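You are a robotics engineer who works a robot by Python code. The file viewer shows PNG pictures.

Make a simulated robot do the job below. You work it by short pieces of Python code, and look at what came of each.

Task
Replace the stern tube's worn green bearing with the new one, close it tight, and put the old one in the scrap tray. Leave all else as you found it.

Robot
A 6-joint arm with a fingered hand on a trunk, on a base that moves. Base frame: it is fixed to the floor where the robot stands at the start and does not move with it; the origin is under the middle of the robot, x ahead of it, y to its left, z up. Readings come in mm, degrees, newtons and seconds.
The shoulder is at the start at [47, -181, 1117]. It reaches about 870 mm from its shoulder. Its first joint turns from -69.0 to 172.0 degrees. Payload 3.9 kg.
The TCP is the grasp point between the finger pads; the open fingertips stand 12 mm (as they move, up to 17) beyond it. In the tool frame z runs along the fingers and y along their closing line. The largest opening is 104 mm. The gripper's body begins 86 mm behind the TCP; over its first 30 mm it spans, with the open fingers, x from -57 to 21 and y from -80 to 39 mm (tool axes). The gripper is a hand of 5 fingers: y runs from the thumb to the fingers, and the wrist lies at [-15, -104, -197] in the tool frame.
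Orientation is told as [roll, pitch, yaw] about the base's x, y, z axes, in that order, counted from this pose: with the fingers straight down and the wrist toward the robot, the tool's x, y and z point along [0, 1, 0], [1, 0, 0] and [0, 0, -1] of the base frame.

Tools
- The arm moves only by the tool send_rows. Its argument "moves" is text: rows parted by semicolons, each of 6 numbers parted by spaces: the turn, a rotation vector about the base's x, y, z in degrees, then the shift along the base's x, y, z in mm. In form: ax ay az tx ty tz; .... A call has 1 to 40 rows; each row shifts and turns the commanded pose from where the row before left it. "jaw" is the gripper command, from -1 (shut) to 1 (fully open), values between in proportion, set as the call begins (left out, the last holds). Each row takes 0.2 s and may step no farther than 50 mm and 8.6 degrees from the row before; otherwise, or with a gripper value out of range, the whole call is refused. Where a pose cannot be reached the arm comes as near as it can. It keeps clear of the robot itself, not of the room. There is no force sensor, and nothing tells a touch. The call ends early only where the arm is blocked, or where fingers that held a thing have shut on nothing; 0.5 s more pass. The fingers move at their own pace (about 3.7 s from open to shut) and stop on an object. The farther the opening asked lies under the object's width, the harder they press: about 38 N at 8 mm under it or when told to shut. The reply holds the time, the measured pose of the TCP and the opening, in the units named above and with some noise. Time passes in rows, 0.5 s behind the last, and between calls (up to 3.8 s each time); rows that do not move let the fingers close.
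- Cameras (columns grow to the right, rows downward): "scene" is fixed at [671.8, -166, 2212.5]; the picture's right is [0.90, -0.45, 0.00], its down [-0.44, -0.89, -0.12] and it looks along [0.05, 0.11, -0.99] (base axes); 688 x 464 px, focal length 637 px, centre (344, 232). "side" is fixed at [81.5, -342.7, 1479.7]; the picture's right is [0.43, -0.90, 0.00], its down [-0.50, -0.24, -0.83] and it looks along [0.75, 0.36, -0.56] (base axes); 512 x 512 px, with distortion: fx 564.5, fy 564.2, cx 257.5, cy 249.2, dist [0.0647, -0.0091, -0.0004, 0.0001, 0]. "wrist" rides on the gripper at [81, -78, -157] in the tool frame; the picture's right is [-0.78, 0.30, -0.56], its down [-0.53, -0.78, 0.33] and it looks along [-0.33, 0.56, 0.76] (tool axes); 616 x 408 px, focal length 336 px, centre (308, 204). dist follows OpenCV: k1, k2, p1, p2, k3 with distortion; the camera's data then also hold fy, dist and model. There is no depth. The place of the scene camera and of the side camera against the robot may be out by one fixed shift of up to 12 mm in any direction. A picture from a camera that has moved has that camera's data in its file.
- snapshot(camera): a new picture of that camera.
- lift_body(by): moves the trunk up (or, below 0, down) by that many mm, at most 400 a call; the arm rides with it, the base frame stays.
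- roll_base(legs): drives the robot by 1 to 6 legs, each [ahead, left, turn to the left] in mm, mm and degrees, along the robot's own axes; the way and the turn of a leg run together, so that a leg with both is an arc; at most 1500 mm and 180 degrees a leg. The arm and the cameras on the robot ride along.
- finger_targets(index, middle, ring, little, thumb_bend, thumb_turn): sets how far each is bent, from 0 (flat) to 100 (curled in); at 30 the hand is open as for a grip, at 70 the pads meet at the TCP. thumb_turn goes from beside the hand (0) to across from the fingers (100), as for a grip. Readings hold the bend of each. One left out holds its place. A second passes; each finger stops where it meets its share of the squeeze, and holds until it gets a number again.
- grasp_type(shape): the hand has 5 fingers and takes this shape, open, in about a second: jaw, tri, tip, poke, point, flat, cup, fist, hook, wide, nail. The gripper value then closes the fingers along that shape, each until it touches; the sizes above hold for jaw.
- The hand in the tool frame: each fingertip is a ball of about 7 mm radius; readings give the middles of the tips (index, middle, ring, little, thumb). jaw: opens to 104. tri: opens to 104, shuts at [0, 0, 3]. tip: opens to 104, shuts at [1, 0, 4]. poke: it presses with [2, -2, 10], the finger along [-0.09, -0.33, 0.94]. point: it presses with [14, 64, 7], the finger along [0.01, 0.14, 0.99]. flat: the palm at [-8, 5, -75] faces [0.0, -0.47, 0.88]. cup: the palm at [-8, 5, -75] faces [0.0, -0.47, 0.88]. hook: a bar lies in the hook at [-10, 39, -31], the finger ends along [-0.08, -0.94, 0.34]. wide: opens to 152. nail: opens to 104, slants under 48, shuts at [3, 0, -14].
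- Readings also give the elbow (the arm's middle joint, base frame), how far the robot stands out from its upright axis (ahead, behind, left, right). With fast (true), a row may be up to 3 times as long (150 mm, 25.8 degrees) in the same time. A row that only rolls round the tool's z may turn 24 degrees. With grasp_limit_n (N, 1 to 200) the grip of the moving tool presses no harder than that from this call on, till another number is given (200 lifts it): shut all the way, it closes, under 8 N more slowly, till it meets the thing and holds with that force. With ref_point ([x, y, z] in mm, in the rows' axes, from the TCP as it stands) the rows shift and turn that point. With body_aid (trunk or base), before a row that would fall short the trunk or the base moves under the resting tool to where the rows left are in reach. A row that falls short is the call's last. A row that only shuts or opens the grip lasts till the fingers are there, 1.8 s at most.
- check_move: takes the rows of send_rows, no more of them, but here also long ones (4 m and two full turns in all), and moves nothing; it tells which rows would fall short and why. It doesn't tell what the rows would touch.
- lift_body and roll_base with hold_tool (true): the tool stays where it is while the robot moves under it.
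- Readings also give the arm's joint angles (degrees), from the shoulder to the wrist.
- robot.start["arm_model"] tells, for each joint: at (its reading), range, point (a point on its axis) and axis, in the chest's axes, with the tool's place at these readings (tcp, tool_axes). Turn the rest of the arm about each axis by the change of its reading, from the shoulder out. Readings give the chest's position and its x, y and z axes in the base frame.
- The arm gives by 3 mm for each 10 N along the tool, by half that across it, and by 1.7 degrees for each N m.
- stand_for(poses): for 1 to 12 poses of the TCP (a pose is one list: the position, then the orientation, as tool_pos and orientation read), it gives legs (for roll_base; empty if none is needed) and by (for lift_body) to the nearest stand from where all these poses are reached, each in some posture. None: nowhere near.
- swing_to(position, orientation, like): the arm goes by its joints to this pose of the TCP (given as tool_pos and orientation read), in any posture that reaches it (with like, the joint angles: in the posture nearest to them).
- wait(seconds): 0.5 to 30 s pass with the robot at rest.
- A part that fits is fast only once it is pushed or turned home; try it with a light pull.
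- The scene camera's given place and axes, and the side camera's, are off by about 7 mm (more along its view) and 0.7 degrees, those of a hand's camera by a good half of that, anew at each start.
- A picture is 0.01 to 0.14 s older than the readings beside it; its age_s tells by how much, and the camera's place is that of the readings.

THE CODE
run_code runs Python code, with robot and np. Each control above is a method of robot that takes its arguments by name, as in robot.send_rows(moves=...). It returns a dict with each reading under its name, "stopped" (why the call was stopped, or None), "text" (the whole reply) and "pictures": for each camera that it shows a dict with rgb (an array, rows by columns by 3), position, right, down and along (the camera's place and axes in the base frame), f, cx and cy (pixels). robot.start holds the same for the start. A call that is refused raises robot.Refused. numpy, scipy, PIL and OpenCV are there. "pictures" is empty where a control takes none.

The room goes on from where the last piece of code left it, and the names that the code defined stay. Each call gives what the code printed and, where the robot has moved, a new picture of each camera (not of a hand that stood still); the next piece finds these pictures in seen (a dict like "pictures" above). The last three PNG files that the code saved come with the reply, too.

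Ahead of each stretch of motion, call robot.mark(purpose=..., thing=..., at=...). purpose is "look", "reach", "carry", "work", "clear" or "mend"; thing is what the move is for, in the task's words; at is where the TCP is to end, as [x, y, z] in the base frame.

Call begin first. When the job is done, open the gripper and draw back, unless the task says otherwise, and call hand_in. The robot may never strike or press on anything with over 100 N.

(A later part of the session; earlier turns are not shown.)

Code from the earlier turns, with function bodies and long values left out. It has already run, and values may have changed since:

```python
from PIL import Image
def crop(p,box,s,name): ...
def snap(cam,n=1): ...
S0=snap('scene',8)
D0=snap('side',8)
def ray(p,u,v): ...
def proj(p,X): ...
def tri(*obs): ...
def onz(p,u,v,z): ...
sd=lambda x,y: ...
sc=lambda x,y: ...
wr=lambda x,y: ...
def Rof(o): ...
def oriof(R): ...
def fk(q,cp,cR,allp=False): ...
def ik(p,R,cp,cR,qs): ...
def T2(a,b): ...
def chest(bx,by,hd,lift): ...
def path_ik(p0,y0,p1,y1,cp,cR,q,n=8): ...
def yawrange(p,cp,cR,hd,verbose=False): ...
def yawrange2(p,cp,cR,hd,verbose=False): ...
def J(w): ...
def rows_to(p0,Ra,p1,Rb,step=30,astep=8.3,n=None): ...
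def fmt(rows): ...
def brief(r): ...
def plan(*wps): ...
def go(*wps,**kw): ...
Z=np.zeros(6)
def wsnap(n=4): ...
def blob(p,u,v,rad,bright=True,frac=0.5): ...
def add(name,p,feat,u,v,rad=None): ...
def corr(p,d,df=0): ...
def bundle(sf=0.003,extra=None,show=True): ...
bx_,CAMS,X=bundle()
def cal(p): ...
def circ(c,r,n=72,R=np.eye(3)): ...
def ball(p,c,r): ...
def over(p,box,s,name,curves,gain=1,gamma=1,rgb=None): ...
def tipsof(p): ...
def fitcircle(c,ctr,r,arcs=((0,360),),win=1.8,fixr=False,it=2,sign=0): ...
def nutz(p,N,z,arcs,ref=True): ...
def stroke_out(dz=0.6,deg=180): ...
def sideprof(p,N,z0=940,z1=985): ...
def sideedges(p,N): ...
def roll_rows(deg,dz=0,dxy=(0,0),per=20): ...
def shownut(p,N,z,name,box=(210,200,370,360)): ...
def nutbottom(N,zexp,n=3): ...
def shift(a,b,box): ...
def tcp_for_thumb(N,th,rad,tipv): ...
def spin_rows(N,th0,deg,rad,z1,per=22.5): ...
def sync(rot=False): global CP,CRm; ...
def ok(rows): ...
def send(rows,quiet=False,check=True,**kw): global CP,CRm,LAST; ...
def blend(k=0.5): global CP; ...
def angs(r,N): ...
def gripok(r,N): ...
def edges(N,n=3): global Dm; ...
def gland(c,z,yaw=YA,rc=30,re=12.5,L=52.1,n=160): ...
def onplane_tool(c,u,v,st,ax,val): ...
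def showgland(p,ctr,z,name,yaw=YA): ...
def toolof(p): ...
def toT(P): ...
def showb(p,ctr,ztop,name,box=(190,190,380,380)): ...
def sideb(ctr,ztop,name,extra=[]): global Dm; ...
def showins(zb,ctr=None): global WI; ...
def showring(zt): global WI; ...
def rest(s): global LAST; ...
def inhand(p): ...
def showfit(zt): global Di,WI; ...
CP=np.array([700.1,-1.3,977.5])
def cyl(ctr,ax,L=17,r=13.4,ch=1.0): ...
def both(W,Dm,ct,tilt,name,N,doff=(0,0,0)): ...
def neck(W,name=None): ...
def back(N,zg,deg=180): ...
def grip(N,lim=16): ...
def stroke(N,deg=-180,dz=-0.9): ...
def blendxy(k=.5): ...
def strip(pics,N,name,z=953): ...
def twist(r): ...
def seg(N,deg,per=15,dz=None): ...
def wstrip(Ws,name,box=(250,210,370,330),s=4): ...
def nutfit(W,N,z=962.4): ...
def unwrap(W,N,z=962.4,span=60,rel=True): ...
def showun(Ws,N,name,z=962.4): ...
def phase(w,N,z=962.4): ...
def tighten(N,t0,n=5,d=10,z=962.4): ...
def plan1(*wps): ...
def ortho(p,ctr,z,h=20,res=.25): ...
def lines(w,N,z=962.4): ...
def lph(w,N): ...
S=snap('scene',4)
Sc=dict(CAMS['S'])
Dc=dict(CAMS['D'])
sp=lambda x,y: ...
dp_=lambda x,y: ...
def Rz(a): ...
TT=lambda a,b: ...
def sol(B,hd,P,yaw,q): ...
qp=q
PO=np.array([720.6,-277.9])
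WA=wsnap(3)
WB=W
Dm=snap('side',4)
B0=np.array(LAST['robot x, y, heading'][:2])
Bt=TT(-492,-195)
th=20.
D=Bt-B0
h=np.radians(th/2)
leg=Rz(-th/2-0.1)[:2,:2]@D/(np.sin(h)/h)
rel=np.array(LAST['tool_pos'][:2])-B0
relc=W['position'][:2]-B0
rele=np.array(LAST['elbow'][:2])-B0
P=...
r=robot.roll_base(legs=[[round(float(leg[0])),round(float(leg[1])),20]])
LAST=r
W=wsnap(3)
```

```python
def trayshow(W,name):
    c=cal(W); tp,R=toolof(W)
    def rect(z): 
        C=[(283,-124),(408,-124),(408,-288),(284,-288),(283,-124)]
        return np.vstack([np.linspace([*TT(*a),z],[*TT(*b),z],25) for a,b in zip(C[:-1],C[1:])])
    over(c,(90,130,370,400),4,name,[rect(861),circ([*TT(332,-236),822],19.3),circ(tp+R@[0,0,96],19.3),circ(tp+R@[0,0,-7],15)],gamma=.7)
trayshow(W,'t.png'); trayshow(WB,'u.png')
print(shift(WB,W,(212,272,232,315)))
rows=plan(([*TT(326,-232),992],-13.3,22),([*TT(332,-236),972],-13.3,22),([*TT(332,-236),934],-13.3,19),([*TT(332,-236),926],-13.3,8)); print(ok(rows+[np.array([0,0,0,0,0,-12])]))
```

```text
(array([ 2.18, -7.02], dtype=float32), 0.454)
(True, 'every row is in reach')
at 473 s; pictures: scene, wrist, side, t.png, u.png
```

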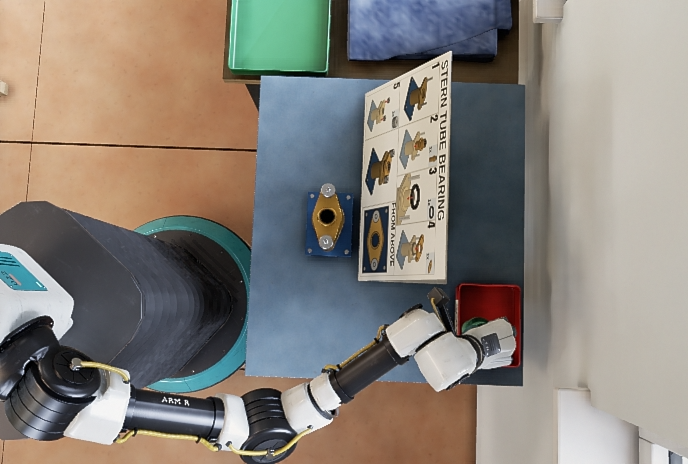

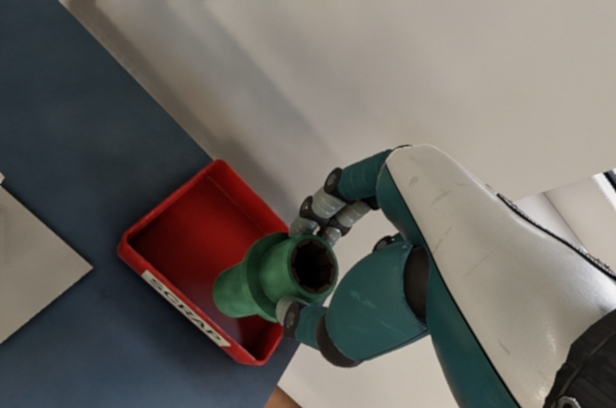

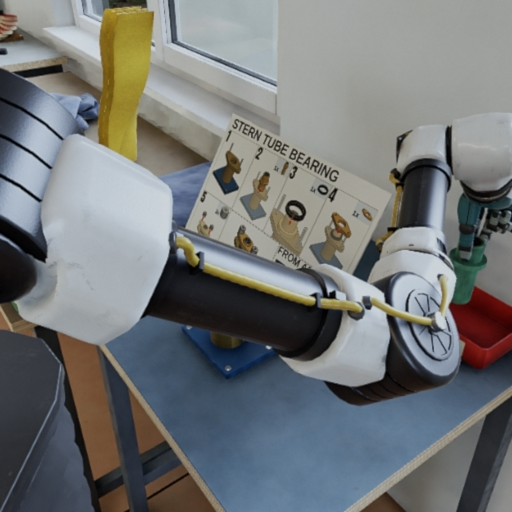

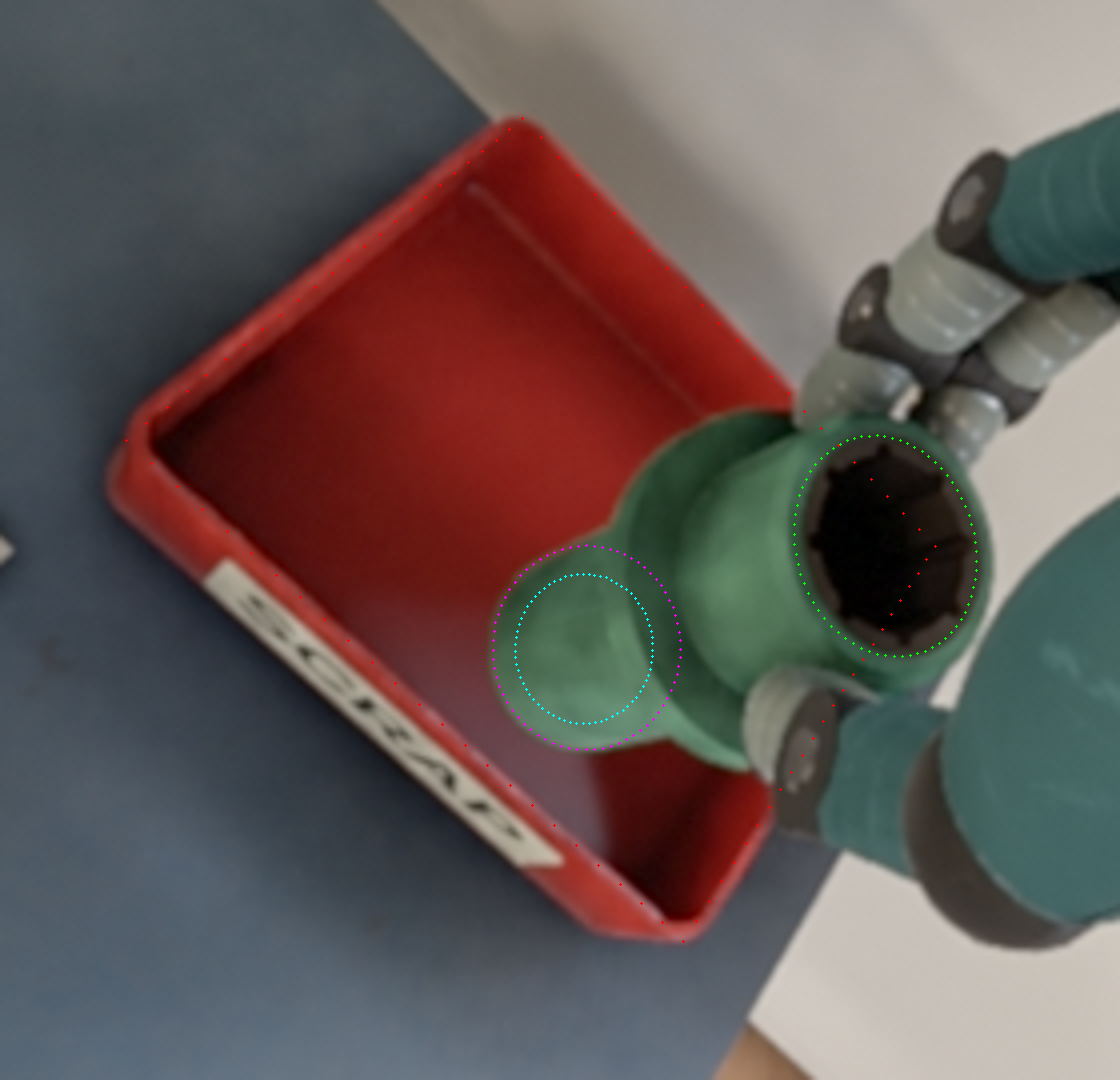

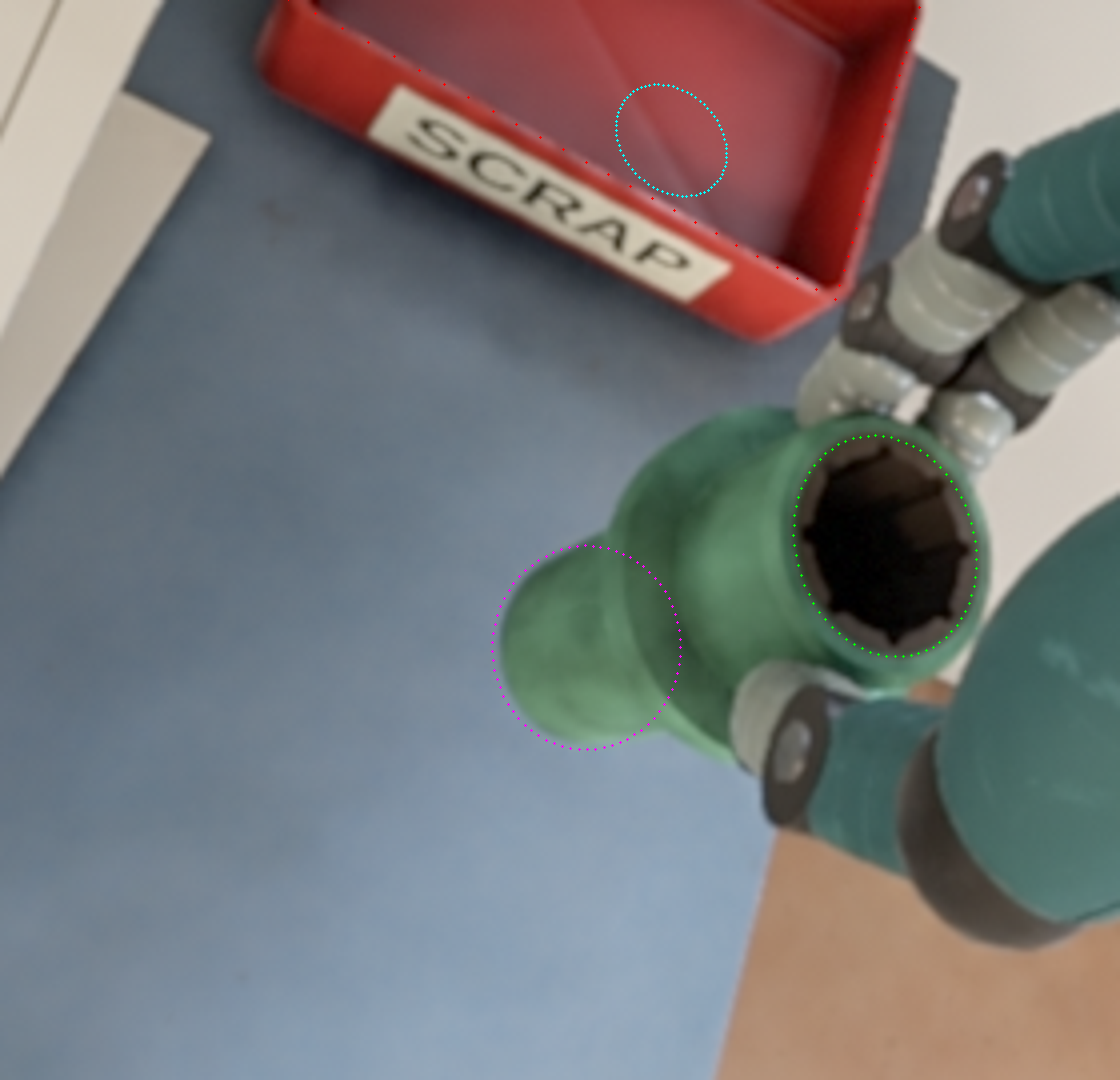

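```python
PT=TT(332,-236); WC=W
r=go(([*TT(326,-232),992],-13.3,22),([*PT,972],-13.3,22),([*PT,934],-13.3,19),([*PT,926],-13.3,8),([*PT,922],-13.3,4),([*PT,918],-13.3,2))
print(angs(r,PT),toT(np.array(r['tool_pos'])),r['joint angles'])
W=wsnap(3); print(shift(WC,W,(290,235,335,290)),toolof(W)[0],toT(W['position']))
trayshow(W,'t.png')
Dm=snap('side',4); uv=proj(CAMS['D'],[*PT,870])[0].astype(int)
over(CAMS['D'],(uv[0]-50,uv[1]-55,min(512,uv[0]+50),uv[1]+55),8,'d.png',[circ([*PT,822],19.3),circ([*PT,925.5],15)],rgb=Dm['rgb'],gamma=.8)
```

```text
t 474.8 pos [878.0, -369.1, 919.9] ori [0.2, 0.0, -13.1] w 30.3 stop None | cmd [ 877.  -366.9  918. ] [  0.    0.  -13.3]
('nut in tool', array([ 1.9, -1.5]), 'ang', array([  14.,  -25., -178.]), 'rad', array([25.2, 26. , 21.6]), [[8.2, 22.9, 3.8], [-8.9, 22.2, 3.3], [1.0, -23.1, 3.0]], [58.0, 59.0, 100.0, 100.0, 58.0, 100.0]) [ 334.  -237.5] [34.1, 41.0, 0.0, 45.2, 28.0, -50.6, 8.2]
(array([-0.4,  0.1], dtype=float32), 0.963) [ 879.62856213 -369.345356    919.32023679] [ 238.6 -179.2]
at 475 s; pictures: scene, wrist, side, t.png, d.png
```

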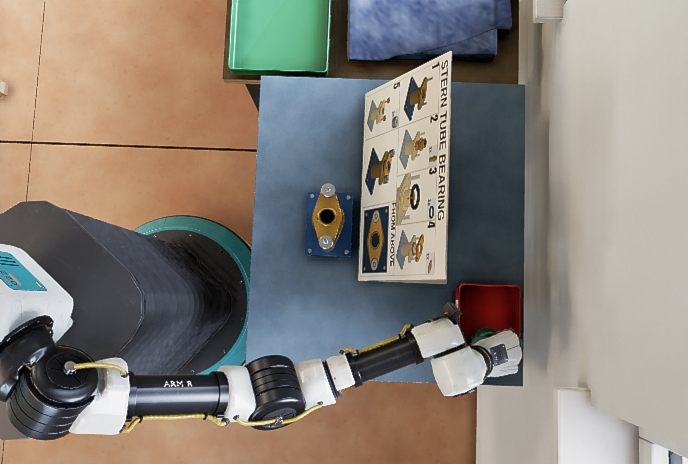

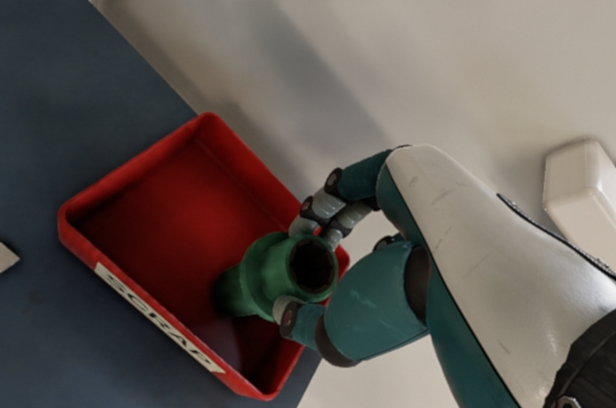

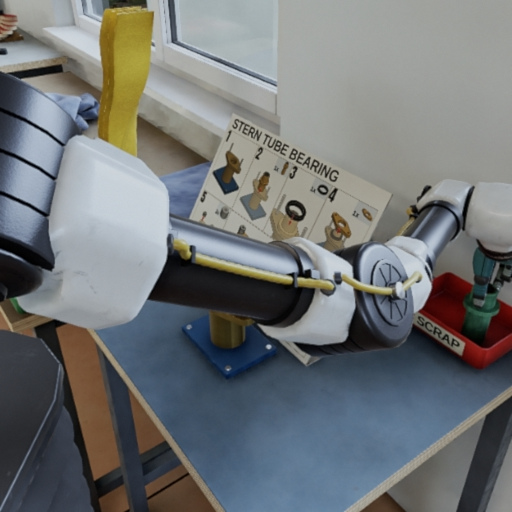

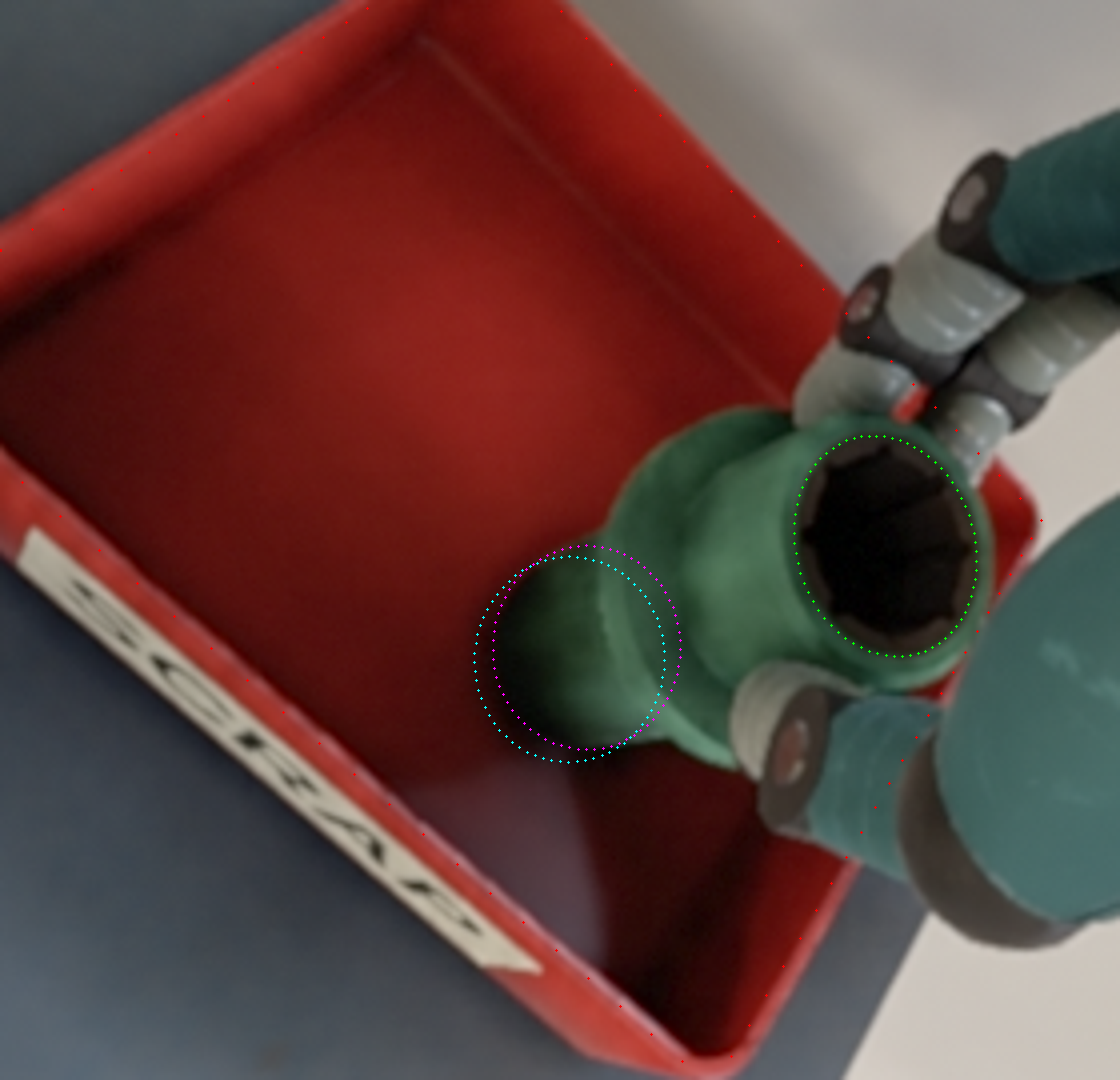

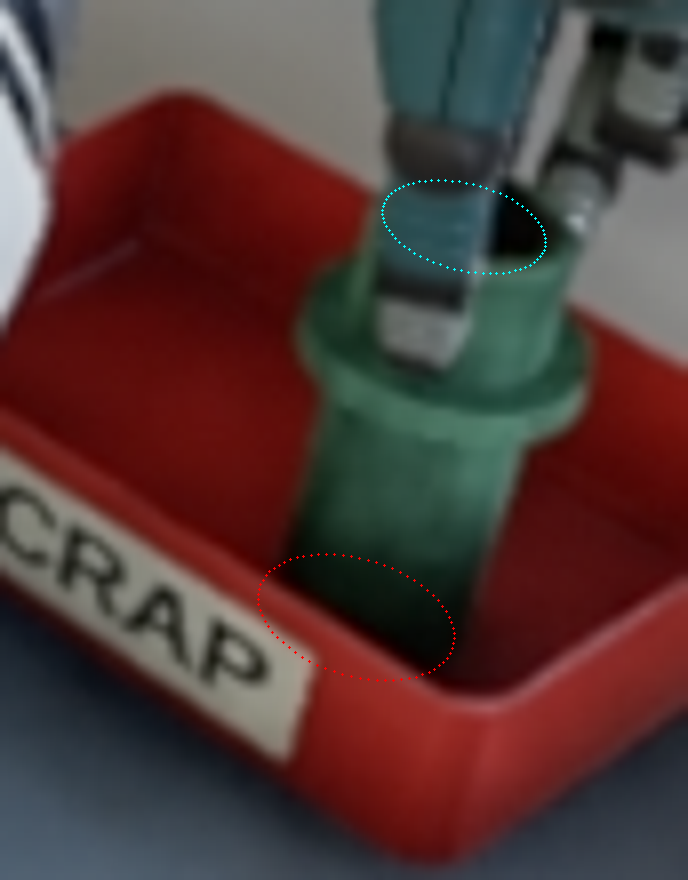

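```python
PE=[*TT(190,-250),1050]
robot.mark(purpose='clear',thing='worn green bearing',at=PE)
send([np.array([0,0,0,0,0,-0.8]),Z,Z],jaw=J(60))
W=wsnap(2); print(LAST['grip_width'])
if LAST['grip_width']<52: send([Z],jaw=J(60))
P=CP[:2].copy()
r=go(([*P,928],None,11),([*P,972],None,22),([*TT(305,-240),1010],None,26),([*TT(205,-249),1046],-20,30),(PE,-21,16))
S=snap('scene',4); Dd=snap('side',4); W=wsnap(3)
crop(S,(230,40,540,400),3,'s.png'); crop(S0,(230,40,540,400),3,'s0.png')
```

```text
t 476.9 pos [877.2, -368.0, 915.8] ori [0.1, 0.1, -13.1] w 60.0 stop None | cmd [ 877.  -366.9  917.2] [  0.    0.  -13.3]
60.0
Traceback (most recent call last):
  File "code126", line 7, in <module>
    r=go(([*P,928],None,11),([*P,972],None,22),([*TT(305,-240),1010],None,26),([*TT(205,-249),1046],-20,30),(PE,-21,16))
  File "code11", line 27, in go
    def go(*wps,**kw): return send(plan(*wps),**kw)
                              ~~~~^^^^^^^^^^^^^^^^^
  File "code33", line 6, in send
    if not good: raise RuntimeError(t)
                 ^^^^^^^^^^^^^^^^^^^^^
RuntimeError: would fall short: row 9, 10 (row 9: the arm can't take that pose from this posture; short by 24.0 mm and 1.0 degrees; the last pose is in reach with the trunk moved by -350.0 mm; with body_aid the robot looks for a place from which the rows are in reach)
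at 477 s; pictures: scene, wrist, side
```

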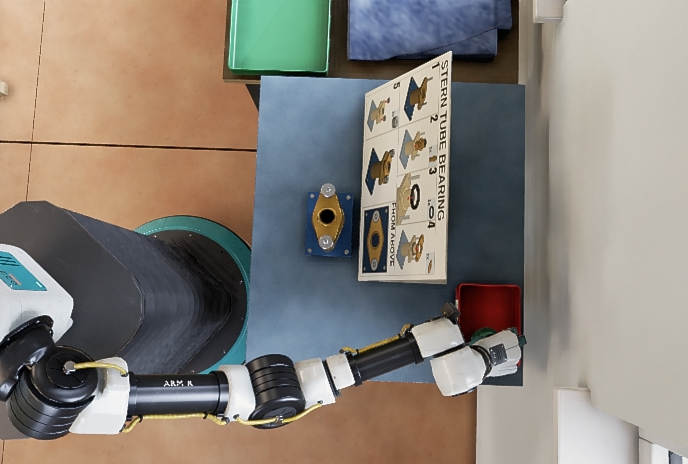

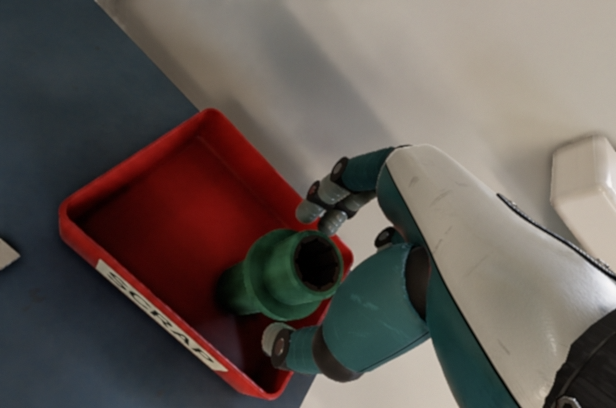

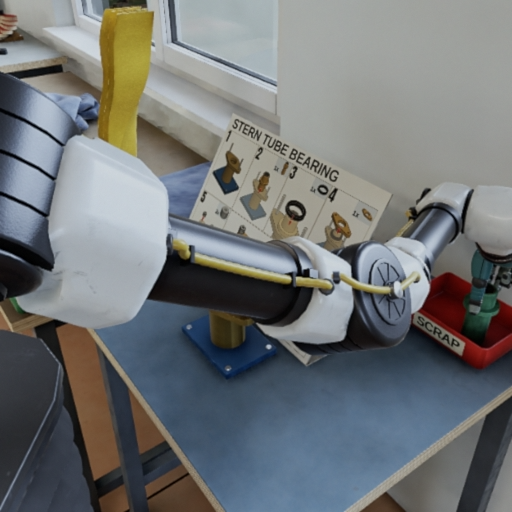

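```python
for a,yw in ((225,-28),(240,-26),(255,-24),(270,-20)):
    PE=[*TT(a,-240),1070]
    rows=plan(([*P,928],None,11),([*P,972],None,22),([*TT(310,-239),1020],-15,27),([*TT(a+12,-240),1064],yw+1,30),(PE,yw,16))
    q,e,pts=sol(np.array(LAST['robot x, y, heading'][:2]),20.9,PE,yw,np.array(LAST['joint angles']))
    g=ok(rows); print(a,g[0],q.round())
    if g[0] and q[1]<68: break
robot.mark(purpose='clear',thing='worn green bearing',at=PE)
r=send(rows)
S=snap('scene',4); Dd=snap('side',4); W=wsnap(3)
A=np.hstack([np.array(Image.fromarray(p['rgb'].astype(np.uint8)).crop((230,40,540,400)).resize((775,900),Image.LANCZOS)) for p in (S0,S)]); Image.fromarray(A).save('s.png')
for nm,b in (('tray',(450,278,526,305)),('card',(360,150,450,285)),('tube',(300,178,356,262))): print(nm,shift(S0,S,b))
A=np.hstack([np.array(Image.fromarray(p['rgb'].astype(np.uint8)).crop((175,245,285,380)).resize((660,810),Image.LANCZOS)) for p in (D0,Dc)]); Image.fromarray(A).save('d.png')
```

```text
225 True [ -3.  71.   0. 103.  38. -74.  66.]
240 True [  3.  66.   0.  99.  37. -75.  57.]
t 479.4 pos [791.0, -328.4, 1071.3] ori [0.1, 0.1, -25.9] w 60.0 stop None | cmd [ 794.4 -326.1 1070. ] [  0.   0. -26.]
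tray (array([-0.1 , -0.02], dtype=float32), 0.946)
card (array([ 0.02, -0.02], dtype=float32), 0.995)
tube (array([-0.11,  0.06], dtype=float32), 0.939)
at 479 s; pictures: scene, wrist, side, s.png, d.png
```

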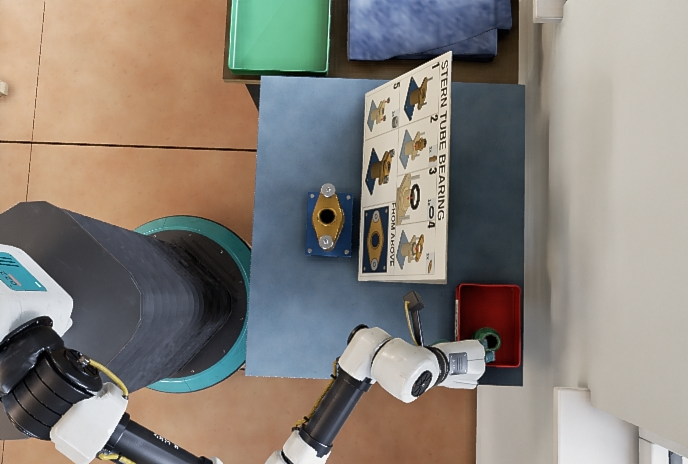

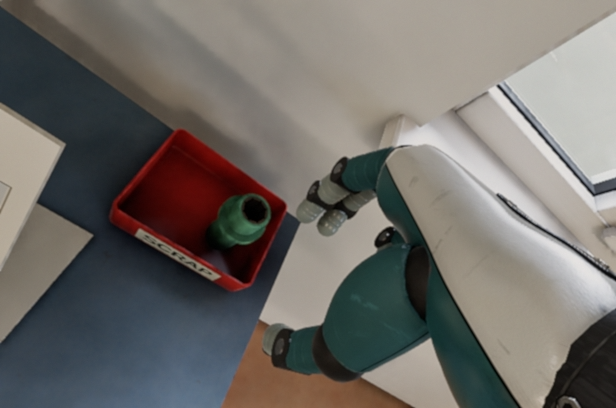

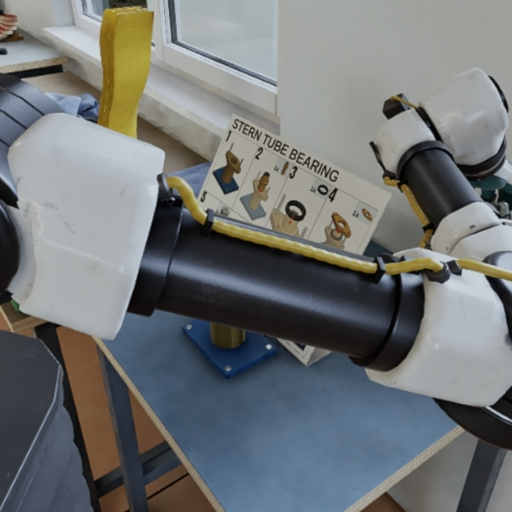

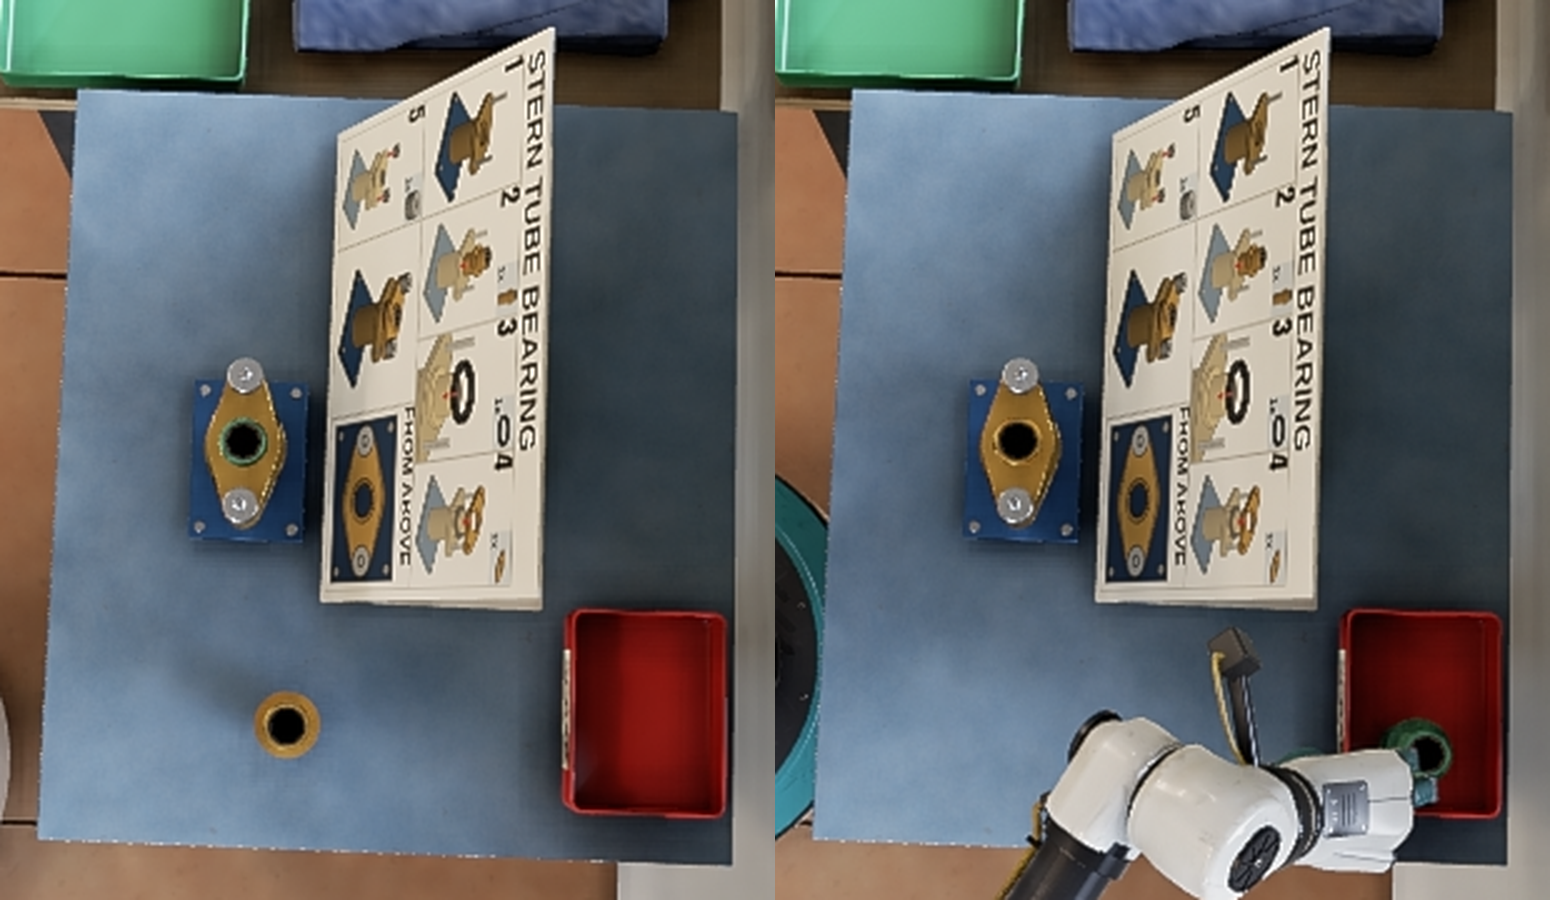

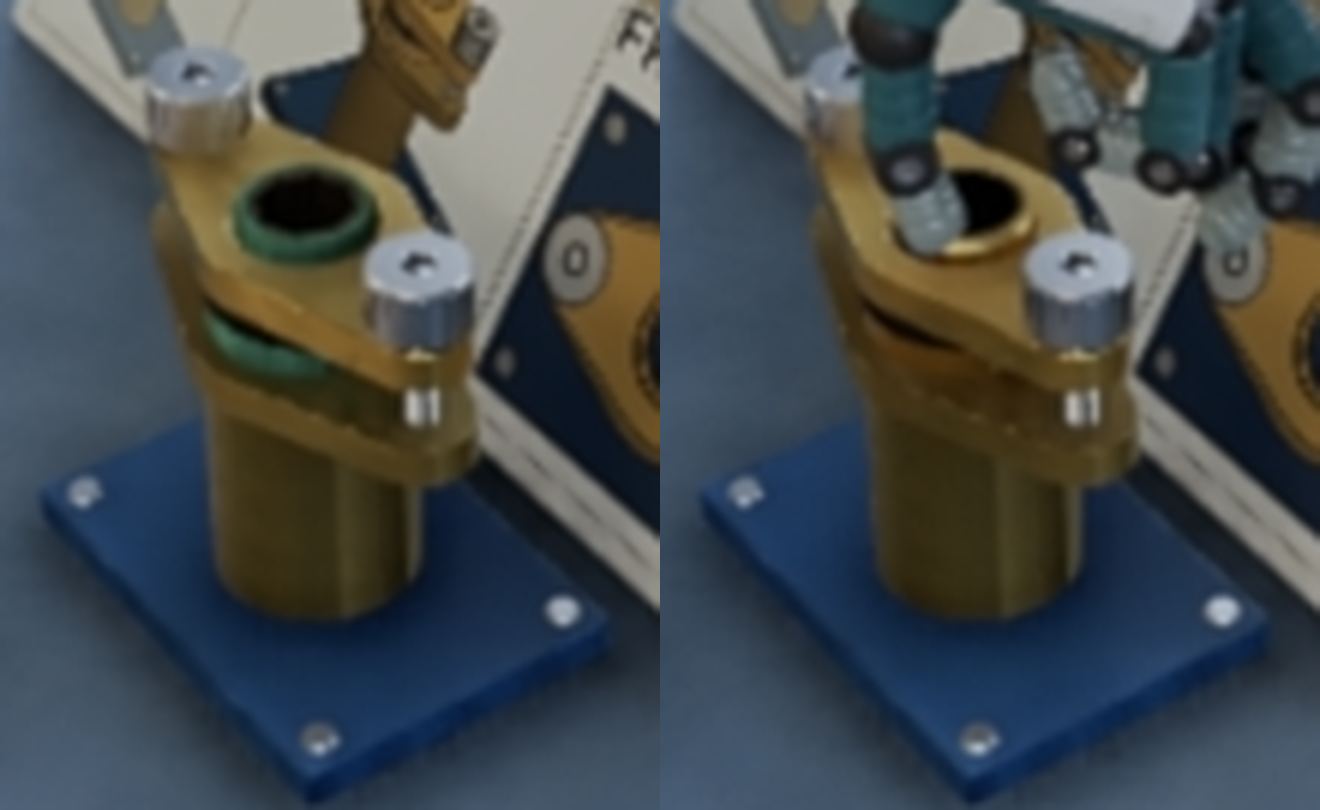

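Request:
hand_in()

```text
Handed in.
```

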